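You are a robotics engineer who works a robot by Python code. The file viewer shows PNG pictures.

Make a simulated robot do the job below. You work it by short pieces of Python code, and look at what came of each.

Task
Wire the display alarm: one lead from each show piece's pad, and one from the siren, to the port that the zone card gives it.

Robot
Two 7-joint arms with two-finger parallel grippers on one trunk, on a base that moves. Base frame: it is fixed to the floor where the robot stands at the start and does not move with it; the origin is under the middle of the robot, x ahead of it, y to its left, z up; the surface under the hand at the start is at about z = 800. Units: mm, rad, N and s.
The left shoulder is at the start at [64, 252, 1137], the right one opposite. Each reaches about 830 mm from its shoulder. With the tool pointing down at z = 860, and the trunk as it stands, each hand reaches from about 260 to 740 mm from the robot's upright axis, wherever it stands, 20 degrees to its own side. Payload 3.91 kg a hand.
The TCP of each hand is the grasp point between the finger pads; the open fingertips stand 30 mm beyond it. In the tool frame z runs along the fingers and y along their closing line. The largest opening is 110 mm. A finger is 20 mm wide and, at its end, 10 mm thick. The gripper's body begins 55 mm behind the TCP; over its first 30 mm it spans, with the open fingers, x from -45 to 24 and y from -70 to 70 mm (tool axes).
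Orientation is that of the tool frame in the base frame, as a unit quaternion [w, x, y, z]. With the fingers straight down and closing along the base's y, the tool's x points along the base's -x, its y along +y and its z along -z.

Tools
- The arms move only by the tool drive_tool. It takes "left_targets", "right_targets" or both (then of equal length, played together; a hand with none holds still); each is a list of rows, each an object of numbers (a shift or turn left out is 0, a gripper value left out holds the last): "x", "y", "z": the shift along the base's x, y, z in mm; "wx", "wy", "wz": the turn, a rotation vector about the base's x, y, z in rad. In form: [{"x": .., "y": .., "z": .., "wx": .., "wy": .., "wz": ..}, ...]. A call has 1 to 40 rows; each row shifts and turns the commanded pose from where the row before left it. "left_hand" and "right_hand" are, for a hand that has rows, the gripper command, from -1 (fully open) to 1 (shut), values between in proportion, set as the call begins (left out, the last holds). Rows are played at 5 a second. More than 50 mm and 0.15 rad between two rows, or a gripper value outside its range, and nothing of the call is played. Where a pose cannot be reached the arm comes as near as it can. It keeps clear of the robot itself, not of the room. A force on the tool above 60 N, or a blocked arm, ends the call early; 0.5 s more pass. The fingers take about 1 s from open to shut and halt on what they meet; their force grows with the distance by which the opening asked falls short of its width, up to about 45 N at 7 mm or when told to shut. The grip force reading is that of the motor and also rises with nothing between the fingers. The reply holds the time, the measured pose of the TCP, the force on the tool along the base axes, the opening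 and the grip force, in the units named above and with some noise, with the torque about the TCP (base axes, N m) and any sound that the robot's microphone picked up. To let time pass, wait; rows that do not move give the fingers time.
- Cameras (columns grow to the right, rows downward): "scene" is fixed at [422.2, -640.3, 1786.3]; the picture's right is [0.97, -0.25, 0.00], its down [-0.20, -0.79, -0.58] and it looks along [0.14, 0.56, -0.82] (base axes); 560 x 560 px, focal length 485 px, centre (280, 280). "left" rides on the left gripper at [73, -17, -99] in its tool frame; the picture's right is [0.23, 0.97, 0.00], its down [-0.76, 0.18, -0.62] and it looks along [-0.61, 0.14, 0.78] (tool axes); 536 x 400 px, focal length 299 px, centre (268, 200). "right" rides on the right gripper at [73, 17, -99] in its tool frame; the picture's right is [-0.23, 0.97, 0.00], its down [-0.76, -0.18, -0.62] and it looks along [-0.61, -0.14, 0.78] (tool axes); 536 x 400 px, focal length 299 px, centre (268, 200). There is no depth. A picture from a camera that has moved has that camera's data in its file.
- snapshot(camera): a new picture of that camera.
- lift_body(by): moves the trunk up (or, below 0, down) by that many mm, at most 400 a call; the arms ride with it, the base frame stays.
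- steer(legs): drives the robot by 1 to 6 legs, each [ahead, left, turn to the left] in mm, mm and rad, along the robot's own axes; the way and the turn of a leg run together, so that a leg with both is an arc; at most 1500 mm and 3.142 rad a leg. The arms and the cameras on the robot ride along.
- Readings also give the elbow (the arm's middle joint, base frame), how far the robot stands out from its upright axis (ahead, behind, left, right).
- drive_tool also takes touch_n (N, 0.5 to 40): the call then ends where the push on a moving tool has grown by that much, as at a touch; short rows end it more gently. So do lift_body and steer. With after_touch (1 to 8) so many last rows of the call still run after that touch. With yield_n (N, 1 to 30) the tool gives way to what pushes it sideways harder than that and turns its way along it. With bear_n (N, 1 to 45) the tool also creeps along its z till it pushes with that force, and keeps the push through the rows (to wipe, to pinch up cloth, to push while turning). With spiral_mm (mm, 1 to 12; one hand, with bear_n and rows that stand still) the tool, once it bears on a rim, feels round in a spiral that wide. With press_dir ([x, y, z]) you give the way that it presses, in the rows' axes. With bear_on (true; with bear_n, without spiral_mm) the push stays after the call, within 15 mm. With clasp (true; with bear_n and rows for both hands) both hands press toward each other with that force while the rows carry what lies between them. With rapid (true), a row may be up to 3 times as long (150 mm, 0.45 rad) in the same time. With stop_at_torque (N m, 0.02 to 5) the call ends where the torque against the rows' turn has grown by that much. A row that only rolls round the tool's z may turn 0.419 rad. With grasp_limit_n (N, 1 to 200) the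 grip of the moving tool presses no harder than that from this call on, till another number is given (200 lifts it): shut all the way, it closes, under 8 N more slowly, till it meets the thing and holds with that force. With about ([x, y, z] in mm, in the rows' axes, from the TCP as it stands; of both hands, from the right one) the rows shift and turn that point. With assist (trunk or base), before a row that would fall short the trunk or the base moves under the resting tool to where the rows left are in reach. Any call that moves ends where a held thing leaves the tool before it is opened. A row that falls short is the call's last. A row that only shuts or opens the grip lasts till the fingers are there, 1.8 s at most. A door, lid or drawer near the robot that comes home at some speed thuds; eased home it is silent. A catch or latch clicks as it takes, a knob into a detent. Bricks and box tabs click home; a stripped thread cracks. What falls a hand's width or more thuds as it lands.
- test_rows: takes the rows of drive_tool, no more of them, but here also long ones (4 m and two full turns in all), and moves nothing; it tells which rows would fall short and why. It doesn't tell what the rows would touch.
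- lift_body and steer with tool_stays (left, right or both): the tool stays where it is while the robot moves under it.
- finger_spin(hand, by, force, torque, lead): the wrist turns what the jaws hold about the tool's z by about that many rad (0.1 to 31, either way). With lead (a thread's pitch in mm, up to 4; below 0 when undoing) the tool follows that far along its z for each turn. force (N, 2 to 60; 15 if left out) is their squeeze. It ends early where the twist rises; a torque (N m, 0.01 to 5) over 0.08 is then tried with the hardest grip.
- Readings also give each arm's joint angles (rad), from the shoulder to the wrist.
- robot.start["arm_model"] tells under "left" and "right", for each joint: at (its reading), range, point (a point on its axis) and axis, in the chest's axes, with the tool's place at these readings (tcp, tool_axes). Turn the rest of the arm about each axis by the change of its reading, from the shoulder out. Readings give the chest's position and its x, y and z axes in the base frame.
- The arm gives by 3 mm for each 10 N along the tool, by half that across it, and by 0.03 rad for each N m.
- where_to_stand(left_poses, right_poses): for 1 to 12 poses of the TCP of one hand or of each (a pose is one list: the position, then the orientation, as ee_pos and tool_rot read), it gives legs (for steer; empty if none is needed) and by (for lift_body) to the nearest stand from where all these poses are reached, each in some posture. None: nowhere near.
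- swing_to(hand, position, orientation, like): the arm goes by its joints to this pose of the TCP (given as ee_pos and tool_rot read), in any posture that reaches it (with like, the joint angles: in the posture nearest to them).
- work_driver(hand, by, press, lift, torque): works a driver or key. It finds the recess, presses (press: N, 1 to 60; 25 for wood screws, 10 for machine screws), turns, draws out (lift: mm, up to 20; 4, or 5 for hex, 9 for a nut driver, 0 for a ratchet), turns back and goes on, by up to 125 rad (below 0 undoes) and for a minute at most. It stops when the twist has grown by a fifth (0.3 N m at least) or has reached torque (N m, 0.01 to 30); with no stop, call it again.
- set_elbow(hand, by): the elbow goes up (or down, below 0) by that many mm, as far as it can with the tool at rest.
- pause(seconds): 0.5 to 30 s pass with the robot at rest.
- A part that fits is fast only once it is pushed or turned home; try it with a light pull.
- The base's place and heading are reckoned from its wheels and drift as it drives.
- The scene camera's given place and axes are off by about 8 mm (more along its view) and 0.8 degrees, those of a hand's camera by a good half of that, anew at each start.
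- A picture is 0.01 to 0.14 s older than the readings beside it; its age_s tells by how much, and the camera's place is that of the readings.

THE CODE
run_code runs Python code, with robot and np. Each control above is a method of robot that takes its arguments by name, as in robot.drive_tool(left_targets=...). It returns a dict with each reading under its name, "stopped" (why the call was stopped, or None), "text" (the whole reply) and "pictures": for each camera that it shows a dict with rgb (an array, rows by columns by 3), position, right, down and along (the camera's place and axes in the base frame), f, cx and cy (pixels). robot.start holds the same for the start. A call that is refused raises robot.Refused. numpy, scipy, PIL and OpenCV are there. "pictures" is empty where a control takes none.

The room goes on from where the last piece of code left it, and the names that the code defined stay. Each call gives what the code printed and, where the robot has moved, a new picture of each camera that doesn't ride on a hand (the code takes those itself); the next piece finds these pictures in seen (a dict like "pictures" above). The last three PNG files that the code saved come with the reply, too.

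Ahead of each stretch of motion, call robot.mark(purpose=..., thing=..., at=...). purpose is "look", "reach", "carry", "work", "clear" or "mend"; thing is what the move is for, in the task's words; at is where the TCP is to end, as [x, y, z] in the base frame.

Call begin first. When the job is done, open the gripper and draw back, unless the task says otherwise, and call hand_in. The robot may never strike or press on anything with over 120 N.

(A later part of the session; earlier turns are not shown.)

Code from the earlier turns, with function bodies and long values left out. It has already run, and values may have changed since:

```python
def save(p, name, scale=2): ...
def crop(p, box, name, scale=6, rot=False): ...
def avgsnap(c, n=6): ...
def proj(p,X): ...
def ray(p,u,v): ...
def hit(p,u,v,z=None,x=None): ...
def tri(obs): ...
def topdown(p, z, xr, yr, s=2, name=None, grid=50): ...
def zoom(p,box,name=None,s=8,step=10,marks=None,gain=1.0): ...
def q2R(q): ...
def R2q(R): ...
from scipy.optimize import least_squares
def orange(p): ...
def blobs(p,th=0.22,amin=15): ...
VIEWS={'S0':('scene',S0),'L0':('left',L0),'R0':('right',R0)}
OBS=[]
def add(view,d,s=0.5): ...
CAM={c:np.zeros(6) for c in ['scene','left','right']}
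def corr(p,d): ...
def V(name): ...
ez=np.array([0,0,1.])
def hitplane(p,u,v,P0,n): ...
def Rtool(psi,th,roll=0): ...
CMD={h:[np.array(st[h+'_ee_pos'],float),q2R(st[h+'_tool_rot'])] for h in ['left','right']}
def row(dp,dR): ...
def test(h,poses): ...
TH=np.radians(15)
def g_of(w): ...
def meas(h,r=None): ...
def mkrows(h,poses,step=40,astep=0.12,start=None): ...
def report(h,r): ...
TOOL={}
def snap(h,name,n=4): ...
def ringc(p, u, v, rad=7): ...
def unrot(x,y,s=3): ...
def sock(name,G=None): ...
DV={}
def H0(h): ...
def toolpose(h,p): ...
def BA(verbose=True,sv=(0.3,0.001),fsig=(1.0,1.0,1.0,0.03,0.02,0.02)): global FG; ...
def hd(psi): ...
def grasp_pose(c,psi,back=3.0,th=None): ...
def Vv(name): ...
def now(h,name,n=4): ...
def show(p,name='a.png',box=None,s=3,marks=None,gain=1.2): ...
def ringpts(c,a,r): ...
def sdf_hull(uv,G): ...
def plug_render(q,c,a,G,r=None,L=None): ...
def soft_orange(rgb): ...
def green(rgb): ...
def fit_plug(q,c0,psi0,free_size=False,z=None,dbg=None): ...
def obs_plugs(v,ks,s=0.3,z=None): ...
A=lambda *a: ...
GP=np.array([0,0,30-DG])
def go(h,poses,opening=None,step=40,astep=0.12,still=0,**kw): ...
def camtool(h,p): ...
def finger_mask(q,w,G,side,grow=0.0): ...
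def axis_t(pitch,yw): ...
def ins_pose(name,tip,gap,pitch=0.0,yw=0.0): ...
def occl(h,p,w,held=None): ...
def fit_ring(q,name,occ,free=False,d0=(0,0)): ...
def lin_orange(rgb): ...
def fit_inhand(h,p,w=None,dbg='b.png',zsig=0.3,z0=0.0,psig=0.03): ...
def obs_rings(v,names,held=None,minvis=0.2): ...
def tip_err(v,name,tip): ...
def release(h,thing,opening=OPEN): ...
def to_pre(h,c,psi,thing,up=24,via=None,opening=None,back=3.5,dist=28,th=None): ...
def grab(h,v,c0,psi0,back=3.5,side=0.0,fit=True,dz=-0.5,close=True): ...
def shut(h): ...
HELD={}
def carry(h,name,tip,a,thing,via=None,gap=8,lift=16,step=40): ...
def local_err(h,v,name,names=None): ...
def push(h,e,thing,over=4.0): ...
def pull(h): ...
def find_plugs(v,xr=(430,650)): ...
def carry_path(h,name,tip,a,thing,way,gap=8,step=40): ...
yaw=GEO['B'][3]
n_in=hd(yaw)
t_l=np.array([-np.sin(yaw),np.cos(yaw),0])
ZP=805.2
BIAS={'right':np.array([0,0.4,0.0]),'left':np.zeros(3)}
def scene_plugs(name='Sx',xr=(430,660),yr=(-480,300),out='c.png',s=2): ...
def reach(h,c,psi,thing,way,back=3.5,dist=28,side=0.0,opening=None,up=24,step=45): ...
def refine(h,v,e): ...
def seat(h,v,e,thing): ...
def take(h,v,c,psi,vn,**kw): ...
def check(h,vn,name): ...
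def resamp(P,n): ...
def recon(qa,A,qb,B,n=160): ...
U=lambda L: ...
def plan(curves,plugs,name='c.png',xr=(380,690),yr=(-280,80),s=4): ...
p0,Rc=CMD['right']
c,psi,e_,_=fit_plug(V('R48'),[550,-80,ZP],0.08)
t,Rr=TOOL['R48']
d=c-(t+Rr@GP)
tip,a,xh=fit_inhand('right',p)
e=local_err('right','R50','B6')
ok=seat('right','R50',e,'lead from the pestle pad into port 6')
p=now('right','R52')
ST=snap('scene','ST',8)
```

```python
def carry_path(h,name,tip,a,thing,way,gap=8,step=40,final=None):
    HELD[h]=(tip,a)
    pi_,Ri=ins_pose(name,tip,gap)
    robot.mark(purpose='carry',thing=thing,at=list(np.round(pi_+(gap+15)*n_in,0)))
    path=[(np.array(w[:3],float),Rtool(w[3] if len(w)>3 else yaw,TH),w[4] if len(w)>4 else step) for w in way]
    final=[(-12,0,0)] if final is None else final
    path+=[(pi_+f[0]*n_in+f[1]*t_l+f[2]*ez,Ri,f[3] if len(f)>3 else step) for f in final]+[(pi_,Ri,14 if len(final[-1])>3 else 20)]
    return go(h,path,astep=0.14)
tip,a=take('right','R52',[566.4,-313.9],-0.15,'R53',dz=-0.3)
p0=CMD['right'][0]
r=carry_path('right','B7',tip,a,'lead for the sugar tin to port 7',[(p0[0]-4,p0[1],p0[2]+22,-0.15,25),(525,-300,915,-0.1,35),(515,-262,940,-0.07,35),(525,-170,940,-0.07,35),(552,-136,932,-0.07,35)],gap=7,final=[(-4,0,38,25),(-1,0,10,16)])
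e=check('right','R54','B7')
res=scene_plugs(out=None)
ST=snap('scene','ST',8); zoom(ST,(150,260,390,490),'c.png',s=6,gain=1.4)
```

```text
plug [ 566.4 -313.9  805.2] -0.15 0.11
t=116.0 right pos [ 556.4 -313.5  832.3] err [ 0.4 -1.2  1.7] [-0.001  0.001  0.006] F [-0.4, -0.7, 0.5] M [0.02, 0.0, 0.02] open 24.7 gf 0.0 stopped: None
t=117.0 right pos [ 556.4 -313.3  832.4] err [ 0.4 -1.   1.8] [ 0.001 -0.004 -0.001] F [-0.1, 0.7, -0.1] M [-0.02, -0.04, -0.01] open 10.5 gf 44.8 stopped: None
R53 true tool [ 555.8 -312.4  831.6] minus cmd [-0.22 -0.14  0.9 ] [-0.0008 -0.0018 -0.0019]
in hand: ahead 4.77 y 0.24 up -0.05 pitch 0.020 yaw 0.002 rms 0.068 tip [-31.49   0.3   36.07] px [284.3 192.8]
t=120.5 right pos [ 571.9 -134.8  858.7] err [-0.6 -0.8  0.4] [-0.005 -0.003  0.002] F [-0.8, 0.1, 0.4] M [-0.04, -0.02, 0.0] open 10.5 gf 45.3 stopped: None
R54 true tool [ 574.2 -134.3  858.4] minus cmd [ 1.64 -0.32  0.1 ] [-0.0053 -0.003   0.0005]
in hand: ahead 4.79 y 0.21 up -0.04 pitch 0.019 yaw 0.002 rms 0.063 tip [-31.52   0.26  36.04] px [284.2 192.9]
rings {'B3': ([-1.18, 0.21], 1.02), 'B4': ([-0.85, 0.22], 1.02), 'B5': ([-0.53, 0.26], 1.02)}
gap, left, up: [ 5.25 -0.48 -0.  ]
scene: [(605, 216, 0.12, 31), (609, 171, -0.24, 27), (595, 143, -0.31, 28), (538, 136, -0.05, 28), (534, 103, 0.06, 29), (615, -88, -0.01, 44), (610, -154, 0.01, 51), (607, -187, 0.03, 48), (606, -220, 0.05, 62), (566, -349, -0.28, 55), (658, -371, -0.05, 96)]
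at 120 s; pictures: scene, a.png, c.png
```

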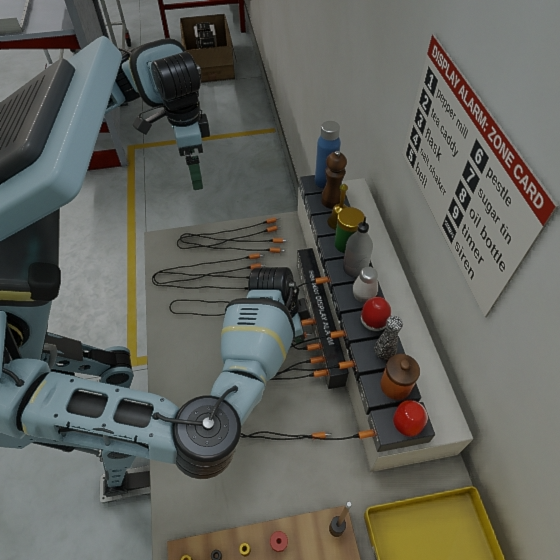

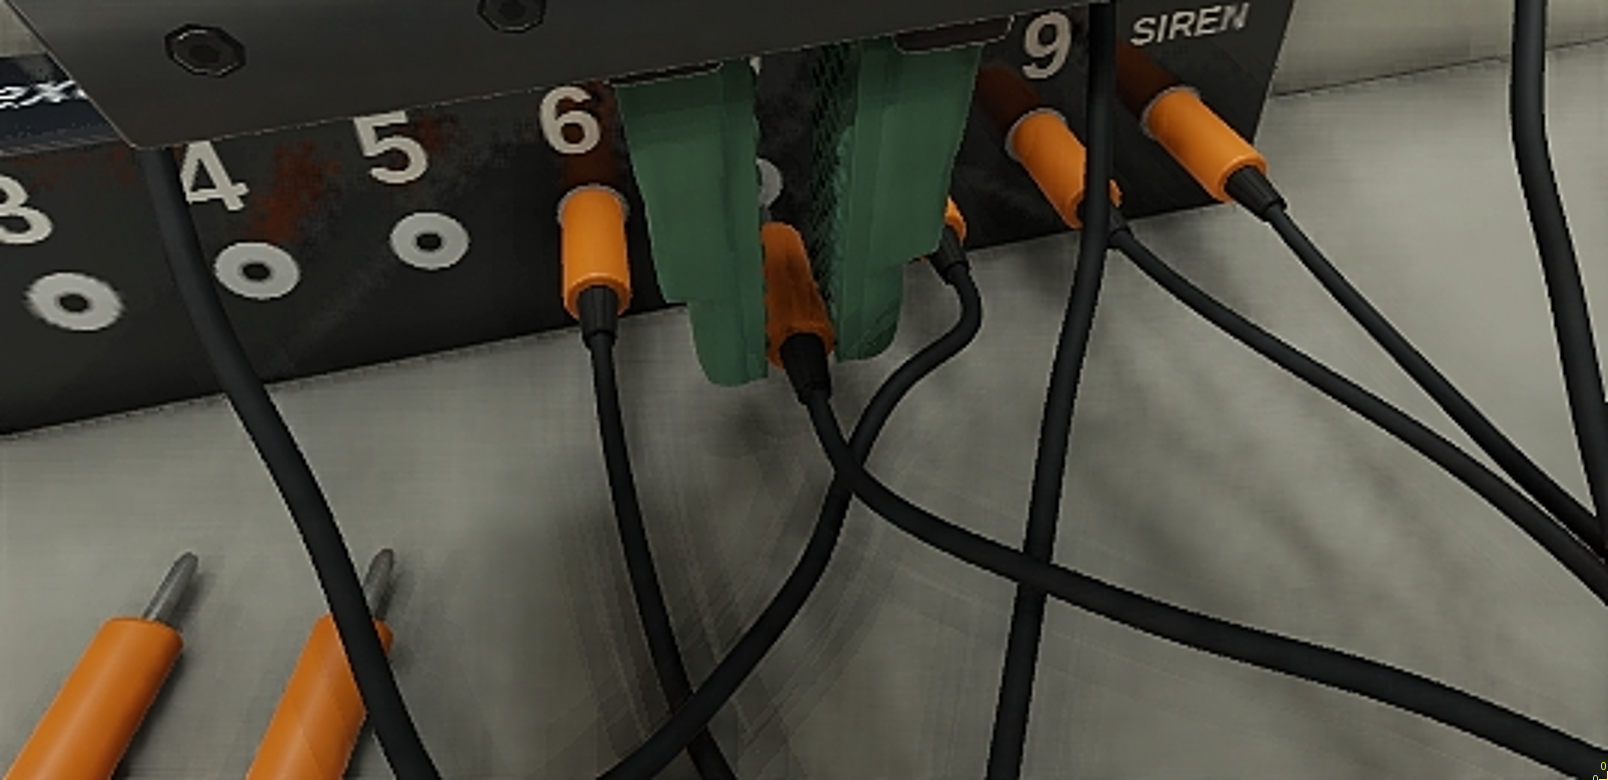

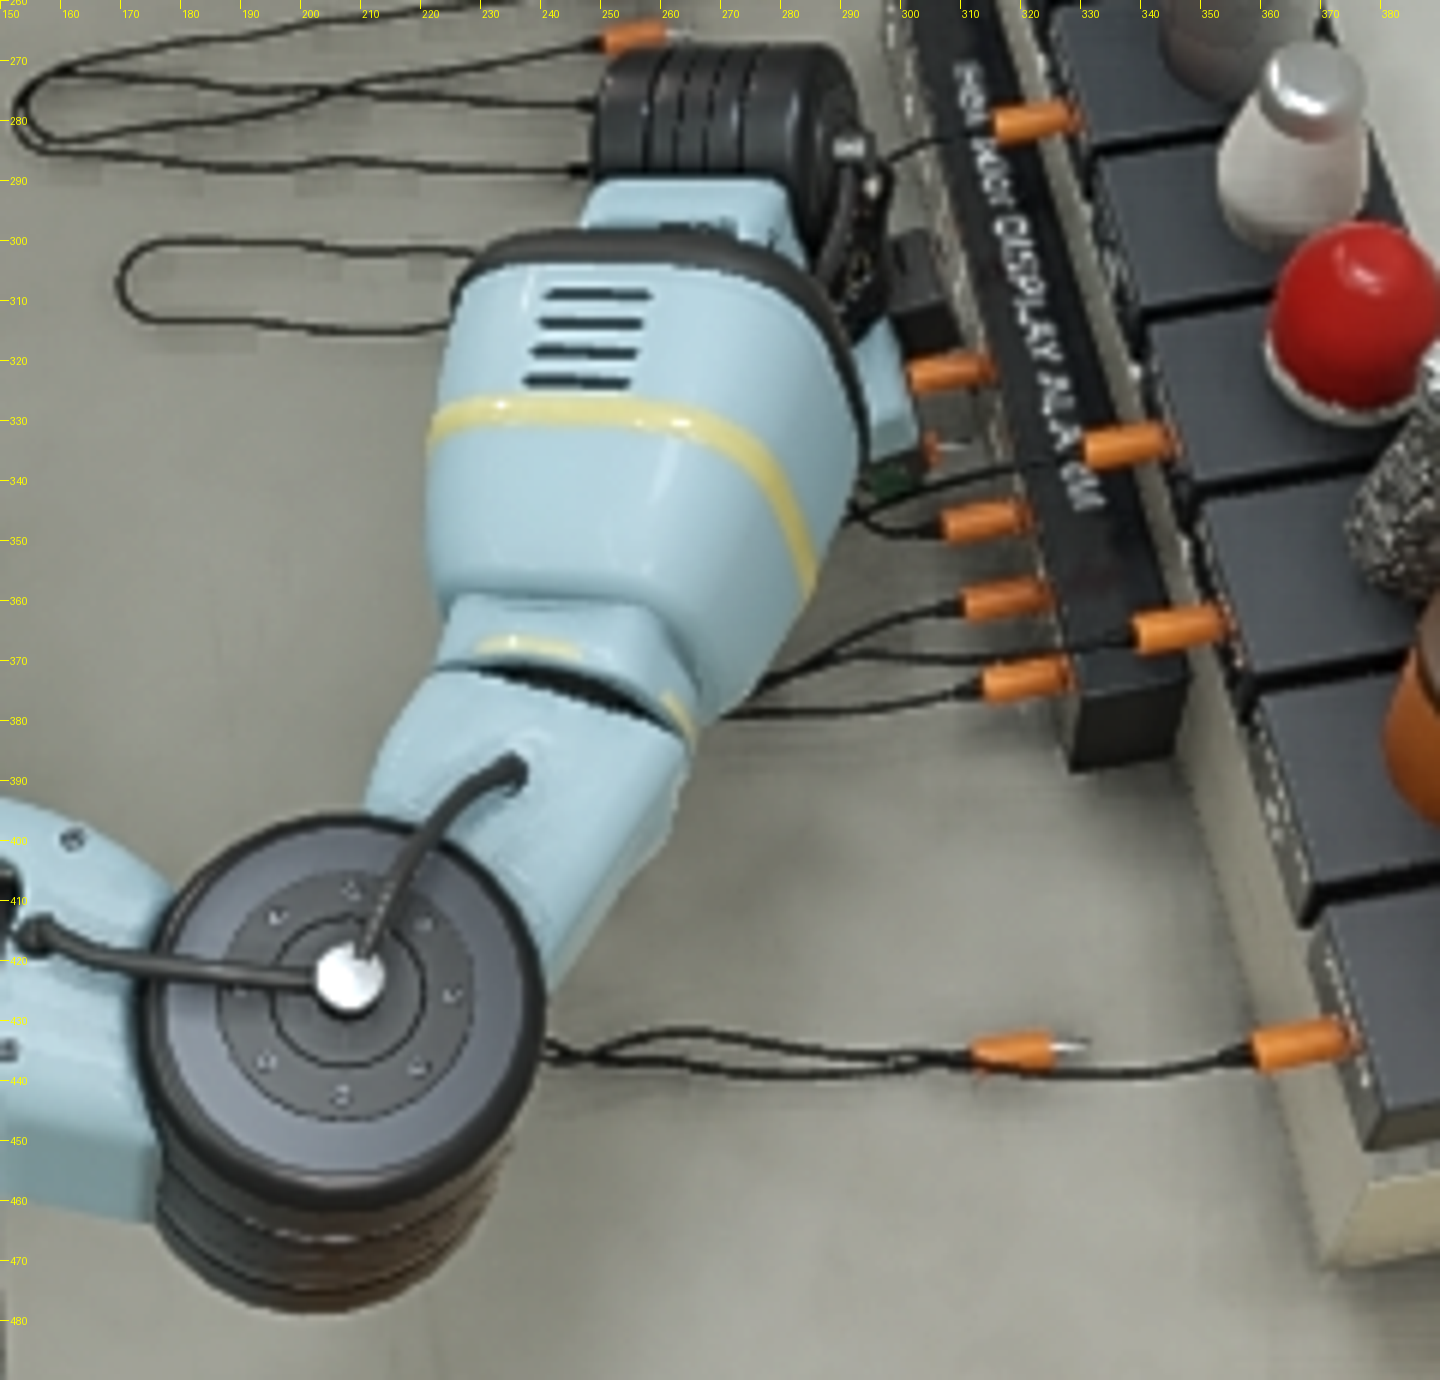

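```python
def solve_err(h,v,name):
    tip,a=HELD[h]; p=VIEWS[v][1]; os_=[o for o in OBS if o[0]==v and o[1][0] in 'BD']
    X=np.array([sock(o[1]) for o in os_]); uv=np.array([o[2:4] for o in os_]); sg=np.array([o[4] for o in os_])[:,None]
    cam=TOOL[v][0]; m=(CMD[h][0]+meas(h)[0]+cam)/3-cam
    Rc=np.stack([p['right'],p['down'],p['along']],1); m=Rc.T@m
    f=lambda d:np.concatenate([((proj(corr(p,CAM[h]+d),X)-uv)/sg).ravel(),(d[:3]-m)/0.8,d[3:]/0.0015])
    DV[v]=least_squares(f,np.zeros(6),x_scale=[1,1,1,.002,.002,.002]).x
    e=tip_err(v,name,tip); print('solved gap, left, up:',np.round(e,2)); return e
def seat(h,v,name,thing):
    e=solve_err(h,v,name)+BIAS[h]
    assert abs(e[1])<4 and abs(e[2])<4
    r,depth=push(h,e,thing)
    ok=depth>12.5 and 'snap' in r['text']
    if ok: pull(h)
    return ok
BIAS['right']=np.array([0.5,0.0,-0.5])
ok=seat('right','R54','B7','lead for the sugar tin into port 7')
p=now('right','R55'); show(p)
res=scene_plugs(out=None)
```

```text
solved gap, left, up: [ 6.65  0.21 -1.  ]
t=122.7 right pos [ 595.  -136.   857.6] err [-3.7 -0.4  1. ] [-0.003  0.007 -0.   ] F [-8.1, -0.7, 2.3] M [-0.04, 0.16, -0.06] open 10.5 gf 44.7 stopped: None
   >> ['heard: snap']
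depth 16.0 True
t=123.3 right pos [ 594.8 -136.1  857.3] err [ 1.  -0.8  0.7] [-0.001 -0.003  0.002] F [2.7, 0.6, -1.5] M [0.02, -0.02, 0.03] open 10.5 gf 45.3 stopped: None
gave 0.19 pull 2.7
R55 true tool [ 594.3 -134.3  857.5] minus cmd [0.53 0.99 0.89] [-0.0029 -0.0045  0.0022]
scene: [(605, 216, 0.12, 31), (595, 143, -0.26, 27), (538, 136, -0.07, 29), (535, 103, -0.06, 29), (526, 67, -0.39, 38), (514, 38, -0.27, 36), (610, -154, -0.01, 49), (608, -187, 0.01, 52), (606, -220, 0.05, 63), (568, -348, -0.29, 36), (658, -371, -0.05, 93)]
at 123 s; pictures: scene, a.png
```

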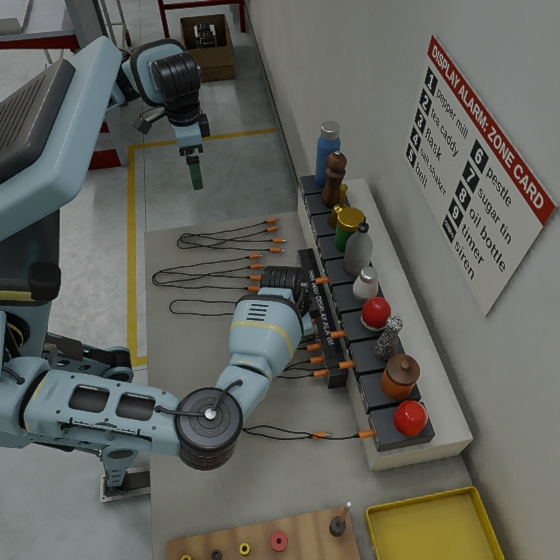

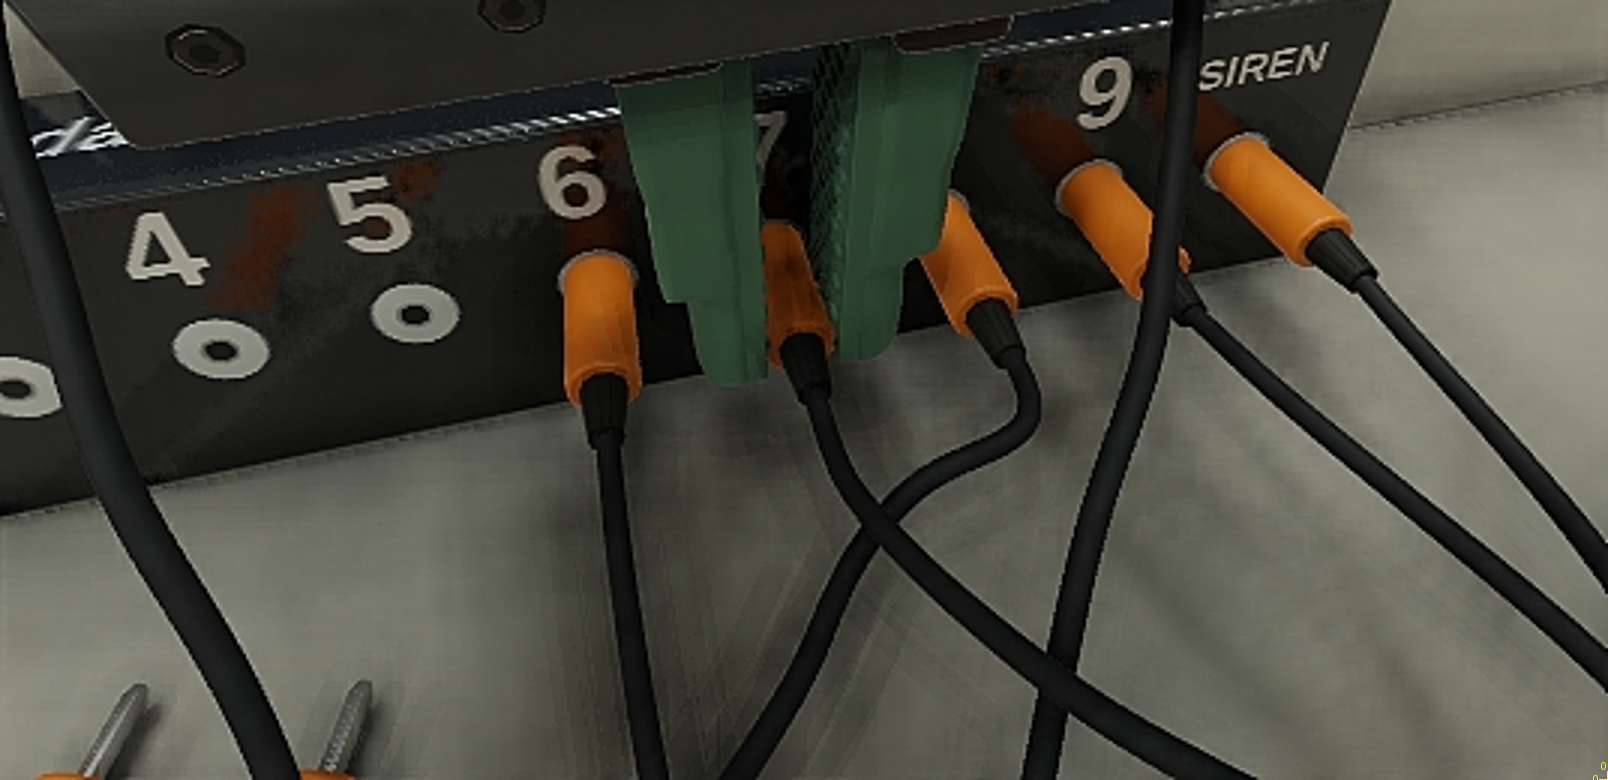

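```python
print(CMD)
p=snap('scene','ST',8)
show(V('ST'),name='a.png')
```

```text
{'left': [array([ 430.06267584,  197.29123778, 1095.52292674]), array([[-0.999998, -0.002   , -0.000002],
       [-0.002   ,  0.999996,  0.002   ],
       [-0.000002,  0.002   , -0.999998]])], 'right': [array([ 593.81537714, -135.25659603,  856.57669236]), array([[-0.96364319,  0.06870753,  0.25820742],
       [ 0.06636638,  0.99763685, -0.01778282],
       [-0.25881905,  0.        , -0.96592583]])]}
at 123 s; pictures: a.png
```

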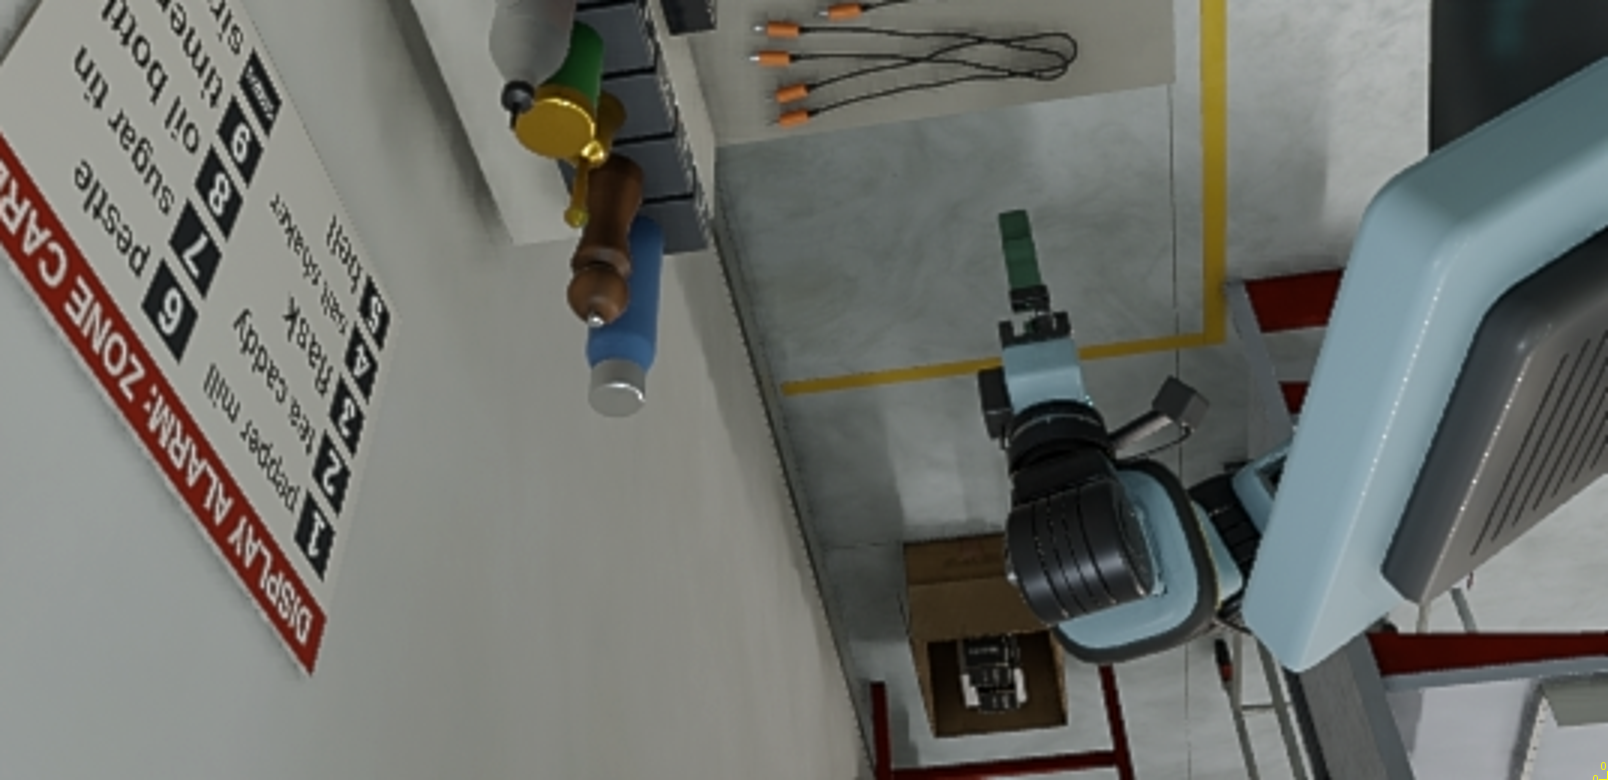

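```python
res=scene_plugs(out='c.png')
q=V('Sx')
zoom(q,(130,90,520,380),'a.png',s=4)
p=now('right','R56'); show(p,name='b.png')
```

```text
scene: [(605, 216, 0.12, 31), (609, 172, -0.28, 28), (595, 143, -0.26, 27), (538, 136, -0.07, 29), (535, 103, -0.06, 29), (526, 67, -0.41, 39), (514, 38, -0.27, 36), (610, -154, -0.01, 49), (608, -187, 0.01, 52), (606, -220, 0.05, 63), (568, -348, -0.33, 36), (658, -371, -0.05, 93)]
R56 true tool [ 594.3 -134.3  857.5] minus cmd [0.53 0.99 0.89] [-0.0029 -0.0045  0.0022]
at 123 s; pictures: c.png, a.png, b.png
```

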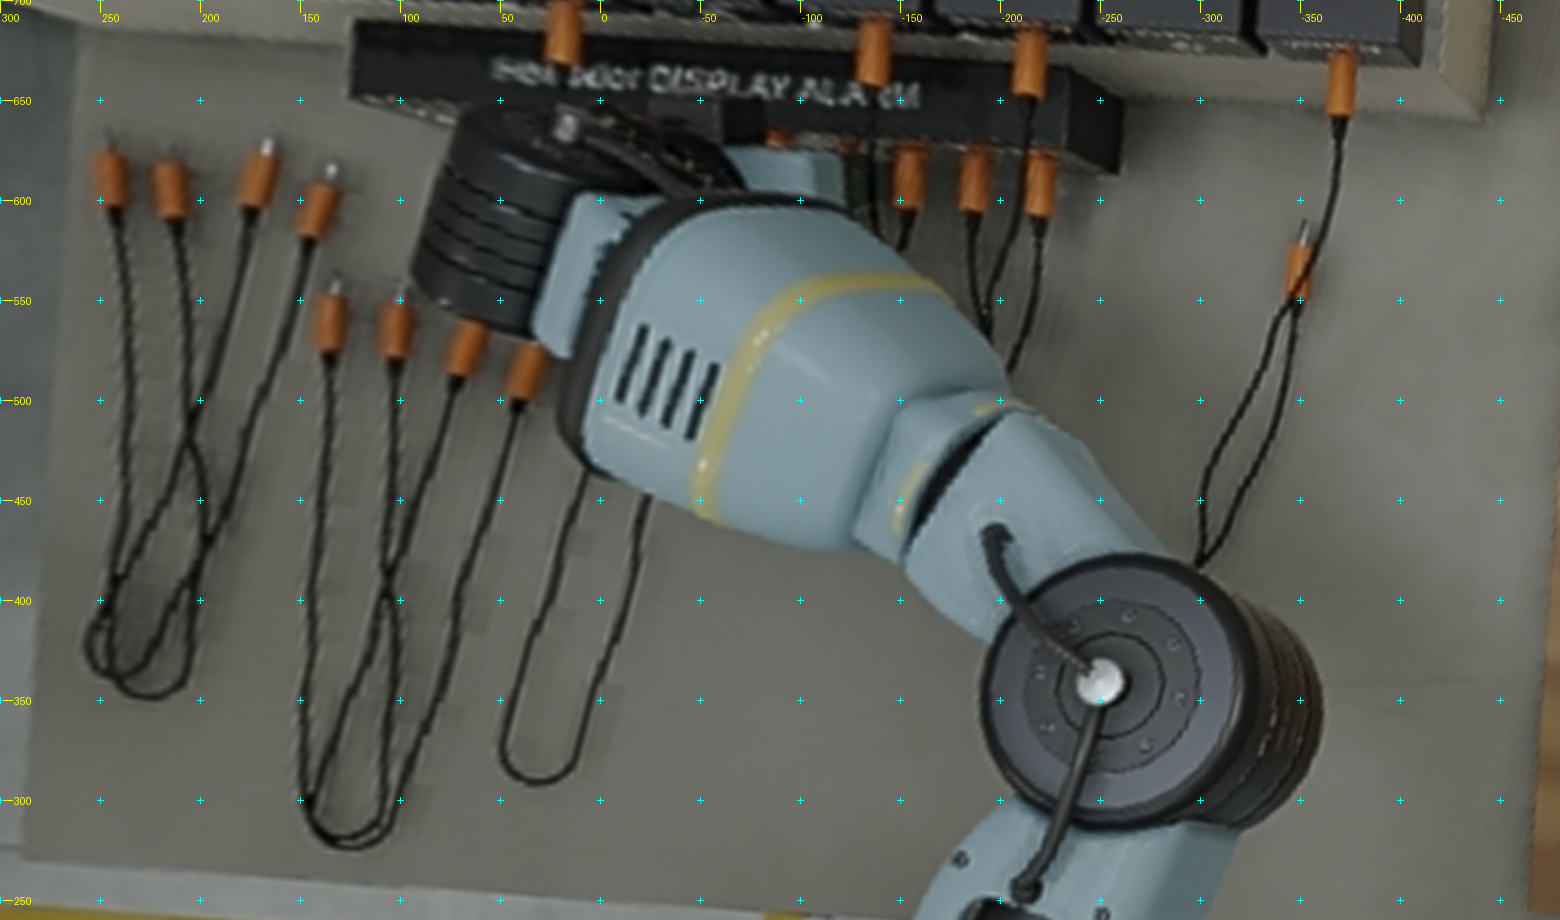

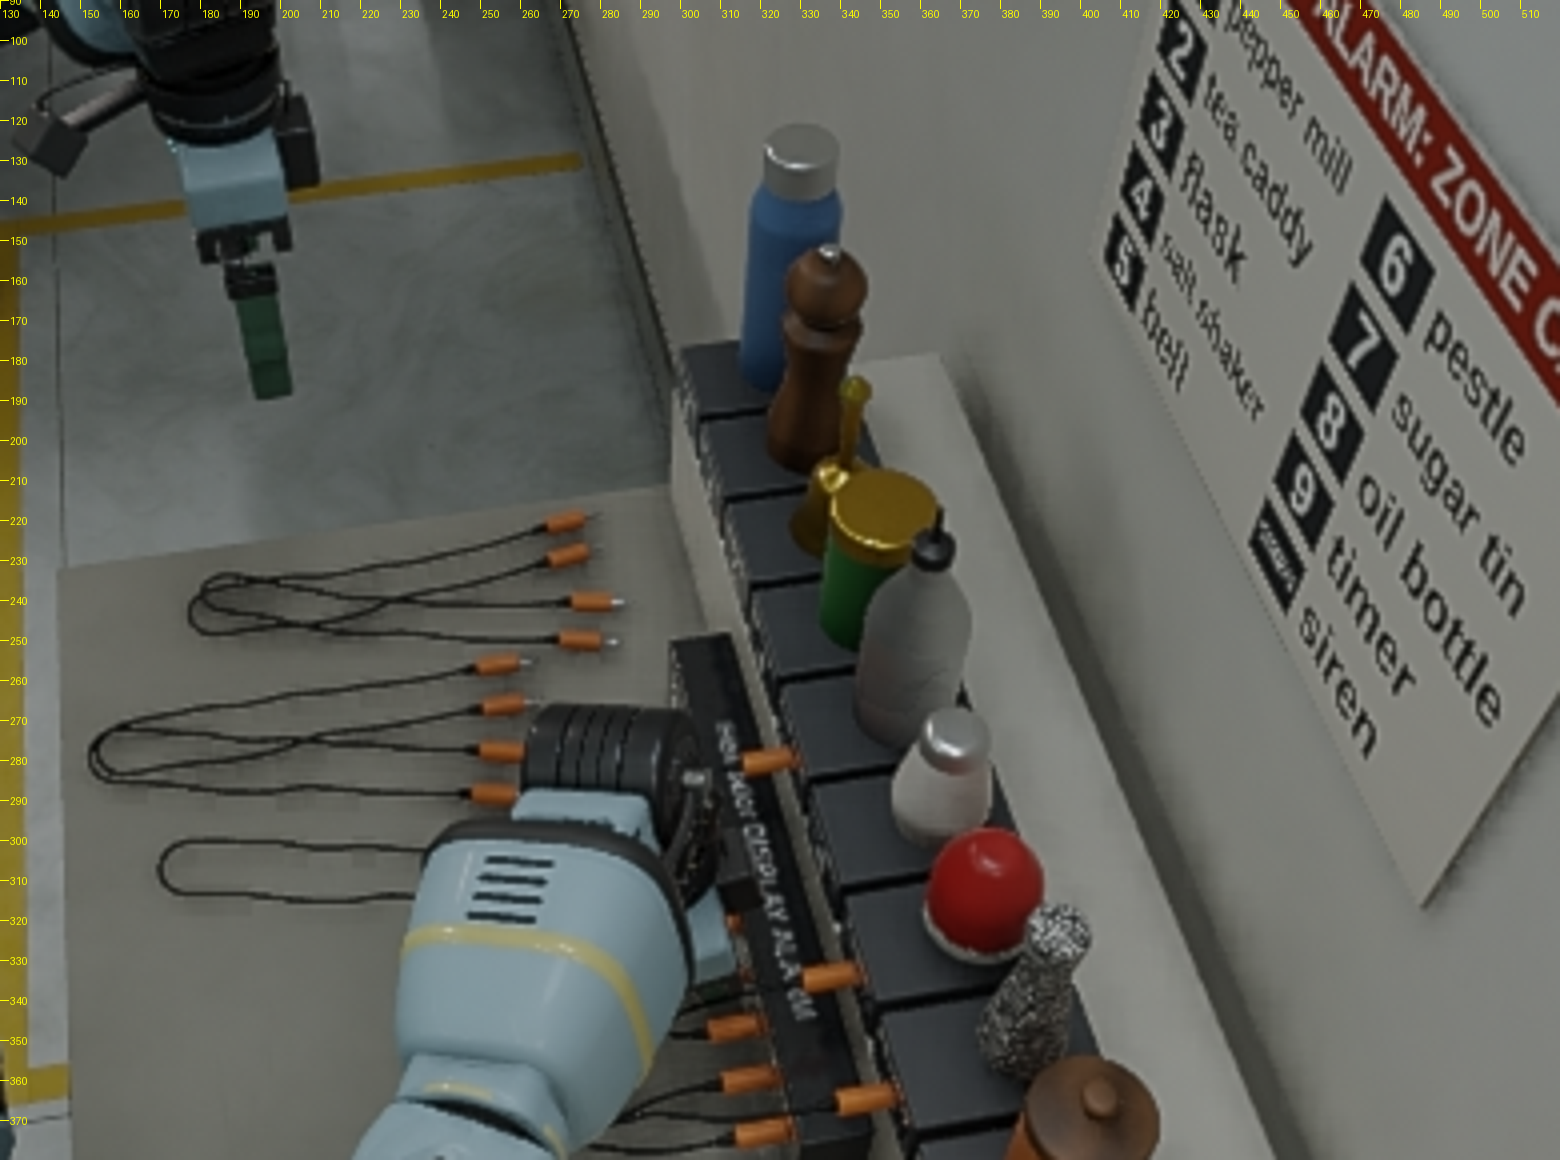

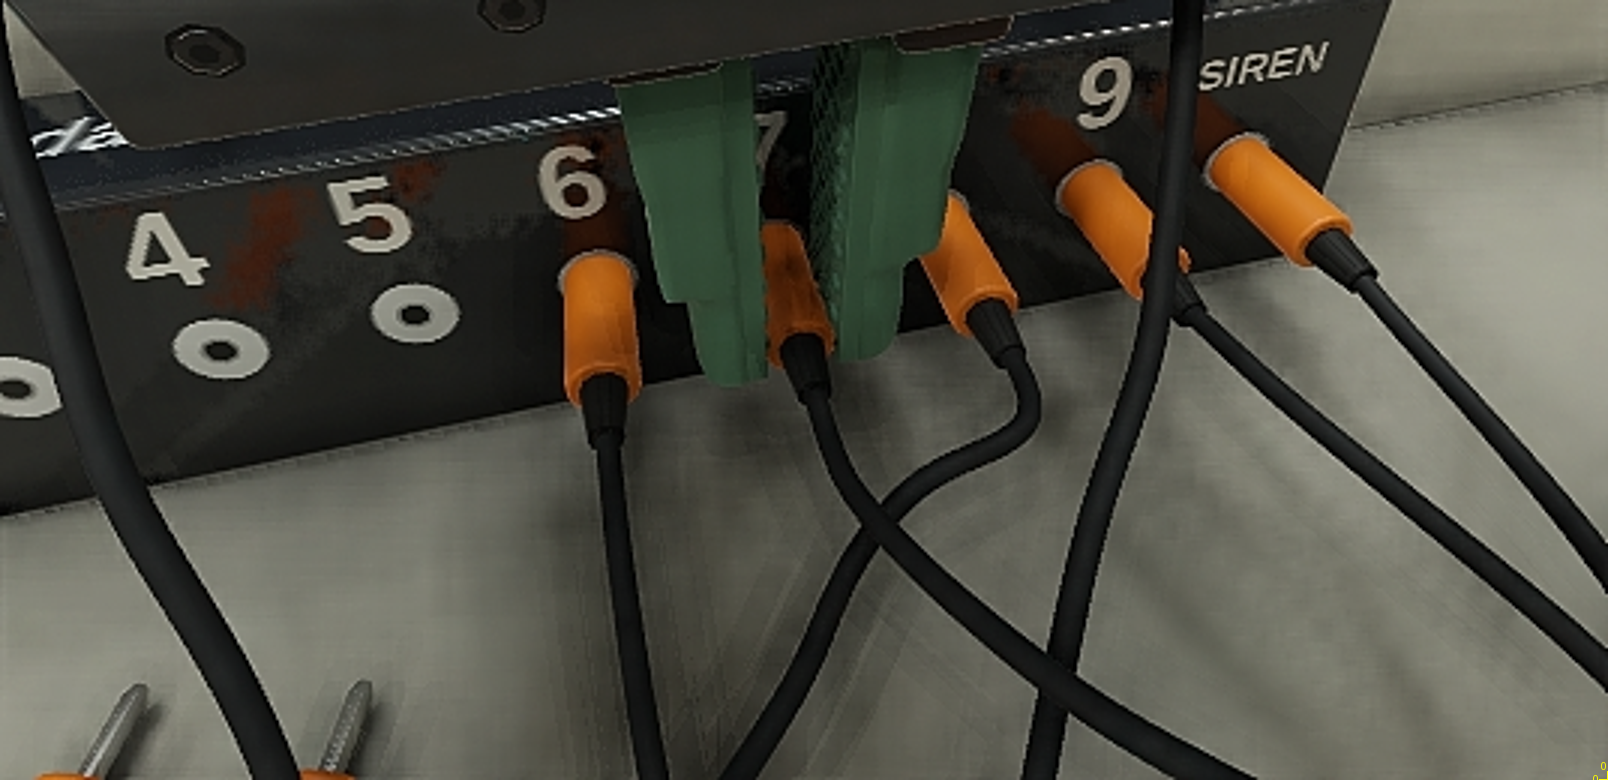

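```python
h='right'
release(h,'lead for the sugar tin',opening=24)
r=reach(h,[566,-347,ZP],-0.25,'lead for the sugar tin',way=[(562,-150,953,yaw),(540,-300,953,-0.18),(538,-336,925,-0.23)],dist=34,up=45)
p=now(h,'R57'); show(p); find_plugs('R57')
res=scene_plugs(out='c.png')
```

```text
t=124.1 right pos [ 594.1 -135.   856.8] err [0.3 0.3 0.2] [-0.001 -0.003  0.002] F [0.2, 1.0, 0.4] M [0.01, 0.01, 0.02] open 24.4 gf 0.0 stopped: None
t=126.9 right pos [ 546.6 -343.9  864.4] err [-0.7 -1.7  0.3] [-0.001  0.003  0.001] F [0.0, 0.0, 0.3] M [-0.02, -0.04, -0.01] open 24.4 gf 0.1 stopped: None
R57 true tool [ 548.6 -345.2  865.6] minus cmd [ 1.24 -2.98  1.45] [-0.0012  0.0038  0.0027]
  [ 632.7 -216.8  805.2] -0.15 rms 0.42 1220
  [ 564.2 -350.9  805.2] -0.12 rms 0.1 731
  [ 521.4 -488.9  805.2] -0.02 rms 0.38 1251
  [ 558.2 -514.5  805.2] -0.55 rms 0.41 65
  [ 616.9 -546.6  805.2] 0.74 rms 0.57 2457
scene: [(605, 216, 0.12, 31), (609, 172, -0.31, 29), (595, 143, -0.26, 27), (538, 136, -0.05, 28), (535, 103, -0.06, 30), (527, 67, -0.37, 38), (514, 38, -0.27, 38), (559, -19, -0.34, 30), (616, -88, 0.02, 49), (614, -120, -0.01, 54), (611, -154, 0.01, 58), (609, -187, -0.05, 59), (608, -220, 0.03, 64), (658, -371, -0.05, 96)]
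at 127 s; pictures: scene, a.png, c.png
```

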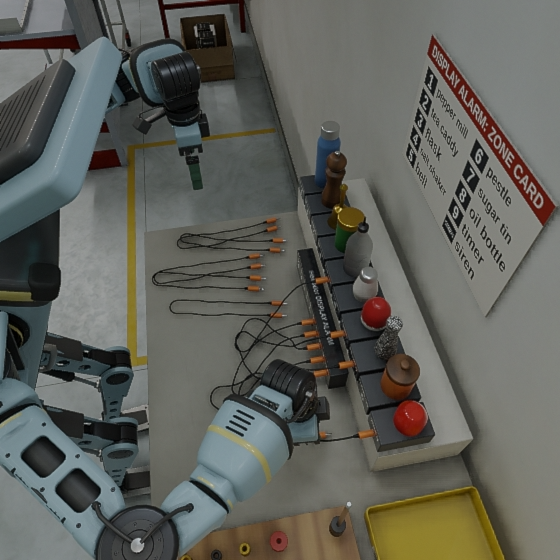

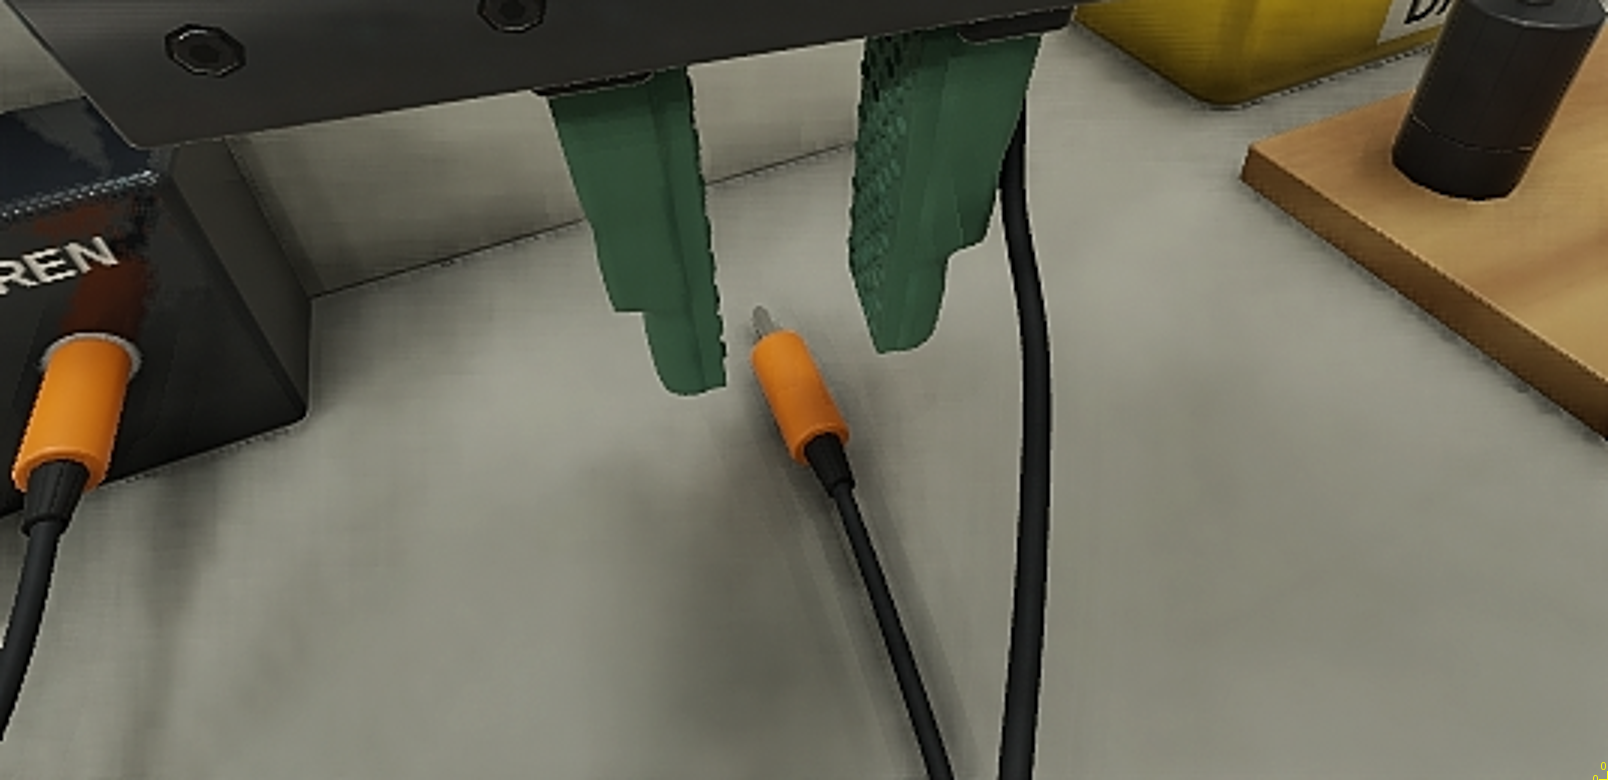

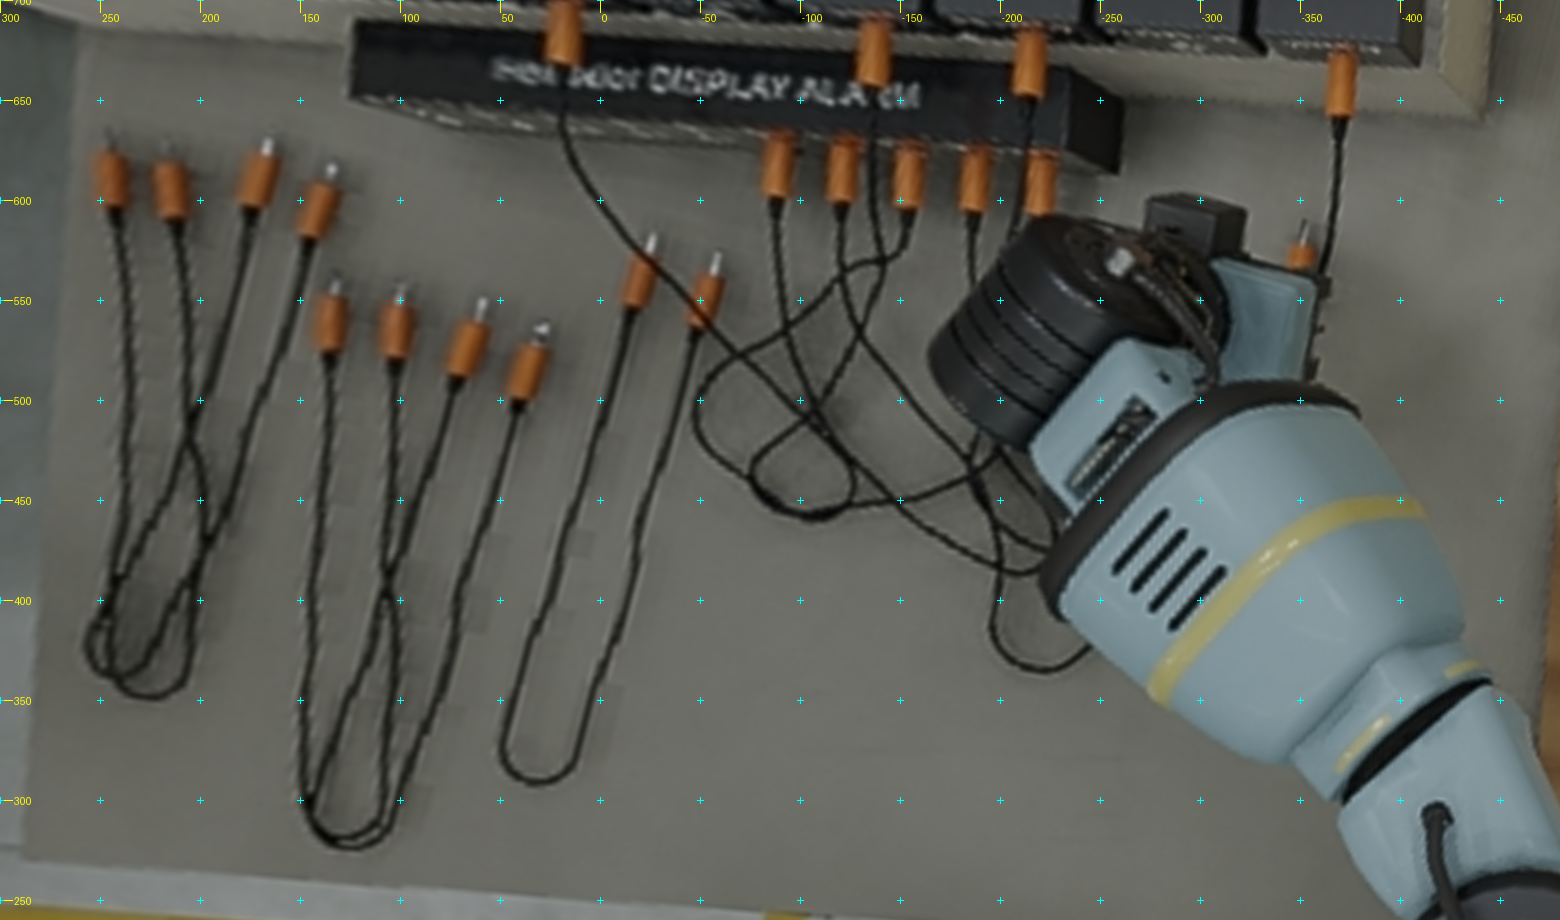

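```python
tip,a=take(h,'R57',[564.2,-350.9],-0.12,'R58',dz=-0.3)
r=carry_path(h,'D9',tip,a,'lead for the sugar tin',way=[(553,-346,862,-0.11,30),(562,-334,925,yaw,40)],final=[(-14,0,0)])
e=check(h,'R59','D9')
```

```text
plug [ 564.2 -350.9  805.2] -0.12 0.1
t=128.1 right pos [ 552.1 -347.9  830.6] err [-0.4 -1.2  0. ] [-0.004  0.001  0.001] F [-0.1, -0.9, 0.6] M [0.0, 0.0, 0.0] open 24.4 gf 0.1 stopped: None
t=129.1 right pos [ 552.1 -347.8  830.6] err [-0.4 -1.1 -0. ] [-0.004  0.001  0.001] F [-1.1, 0.6, 0.5] M [-0.01, 0.01, -0.01] open 10.2 gf 44.8 stopped: None
R58 true tool [ 552.8 -347.9  830.5] minus cmd [ 0.26 -1.25 -0.14] [-0.0028  0.0014  0.0035]
in hand: ahead 4.44 y 0.10 up -0.03 pitch 0.014 yaw -0.002 rms 0.057 tip [-31.22   0.06  35.81] px [283.8 192.8]
t=130.8 right pos [ 599.1 -330.5  943.5] err [ 0.7 -1.1  1.4] [-0.001 -0.003  0.002] F [0.6, 0.4, -0.6] M [0.01, -0.02, -0.01] open 10.2 gf 44.7 stopped: None
R59 true tool [ 598.9 -330.2  942.9] minus cmd [ 0.47 -0.84  0.77] [-0.0029 -0.0038  0.0009]
in hand: ahead 4.35 y 0.19 up -0.03 pitch 0.010 yaw 0.000 rms 0.060 tip [-31.17   0.19  35.67] px [284.  192.8]
rings {}
code30:18: RuntimeWarning: invalid value encountered in scalar divide
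  d=(W@D)/W.sum()
Traceback (most recent call last):
  File "code76", line 3, in <module>
    e=check(h,'R59','D9')
  File "code51", line 10, in check
    e=local_err(h,vn,name); show(p); return e
  File "code30", line 19, in local_err
    t,R=TOOL[v]; e=sock(name)+d[0]*t_l+d[1]*ez-(t+R@tip)
                              ~^^^
IndexError: invalid index to scalar variable.
at 131 s; pictures: scene
```

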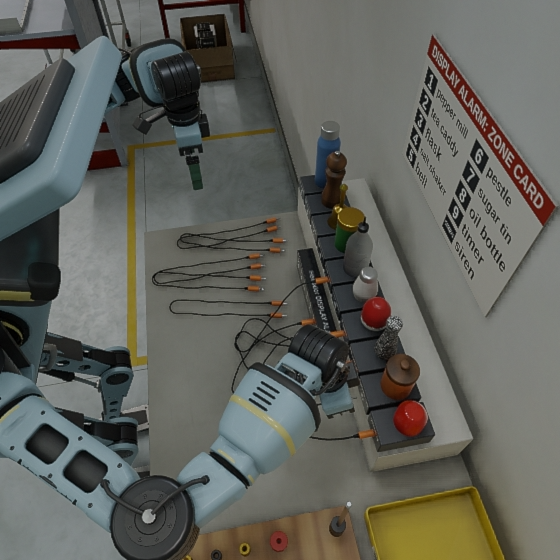

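```python
p=VIEWS['R59'][1]; q=V('R59')
mk=[proj(q,sock(n)) for n in ['D7','D8','D9','D10']]
print(np.round(mk,1))
show(p,marks=mk)
u,v=mk[2]; zoom(p,(int(u)-30,int(v)-30,int(u)+30,int(v)+40),'b.png',s=14,marks=mk,gain=1.3)
```

```text
[[530.9 156.1]
 [402.1 178.4]
 [287.1 198.3]
 [183.8 216.2]]
at 131 s; pictures: a.png, b.png
```

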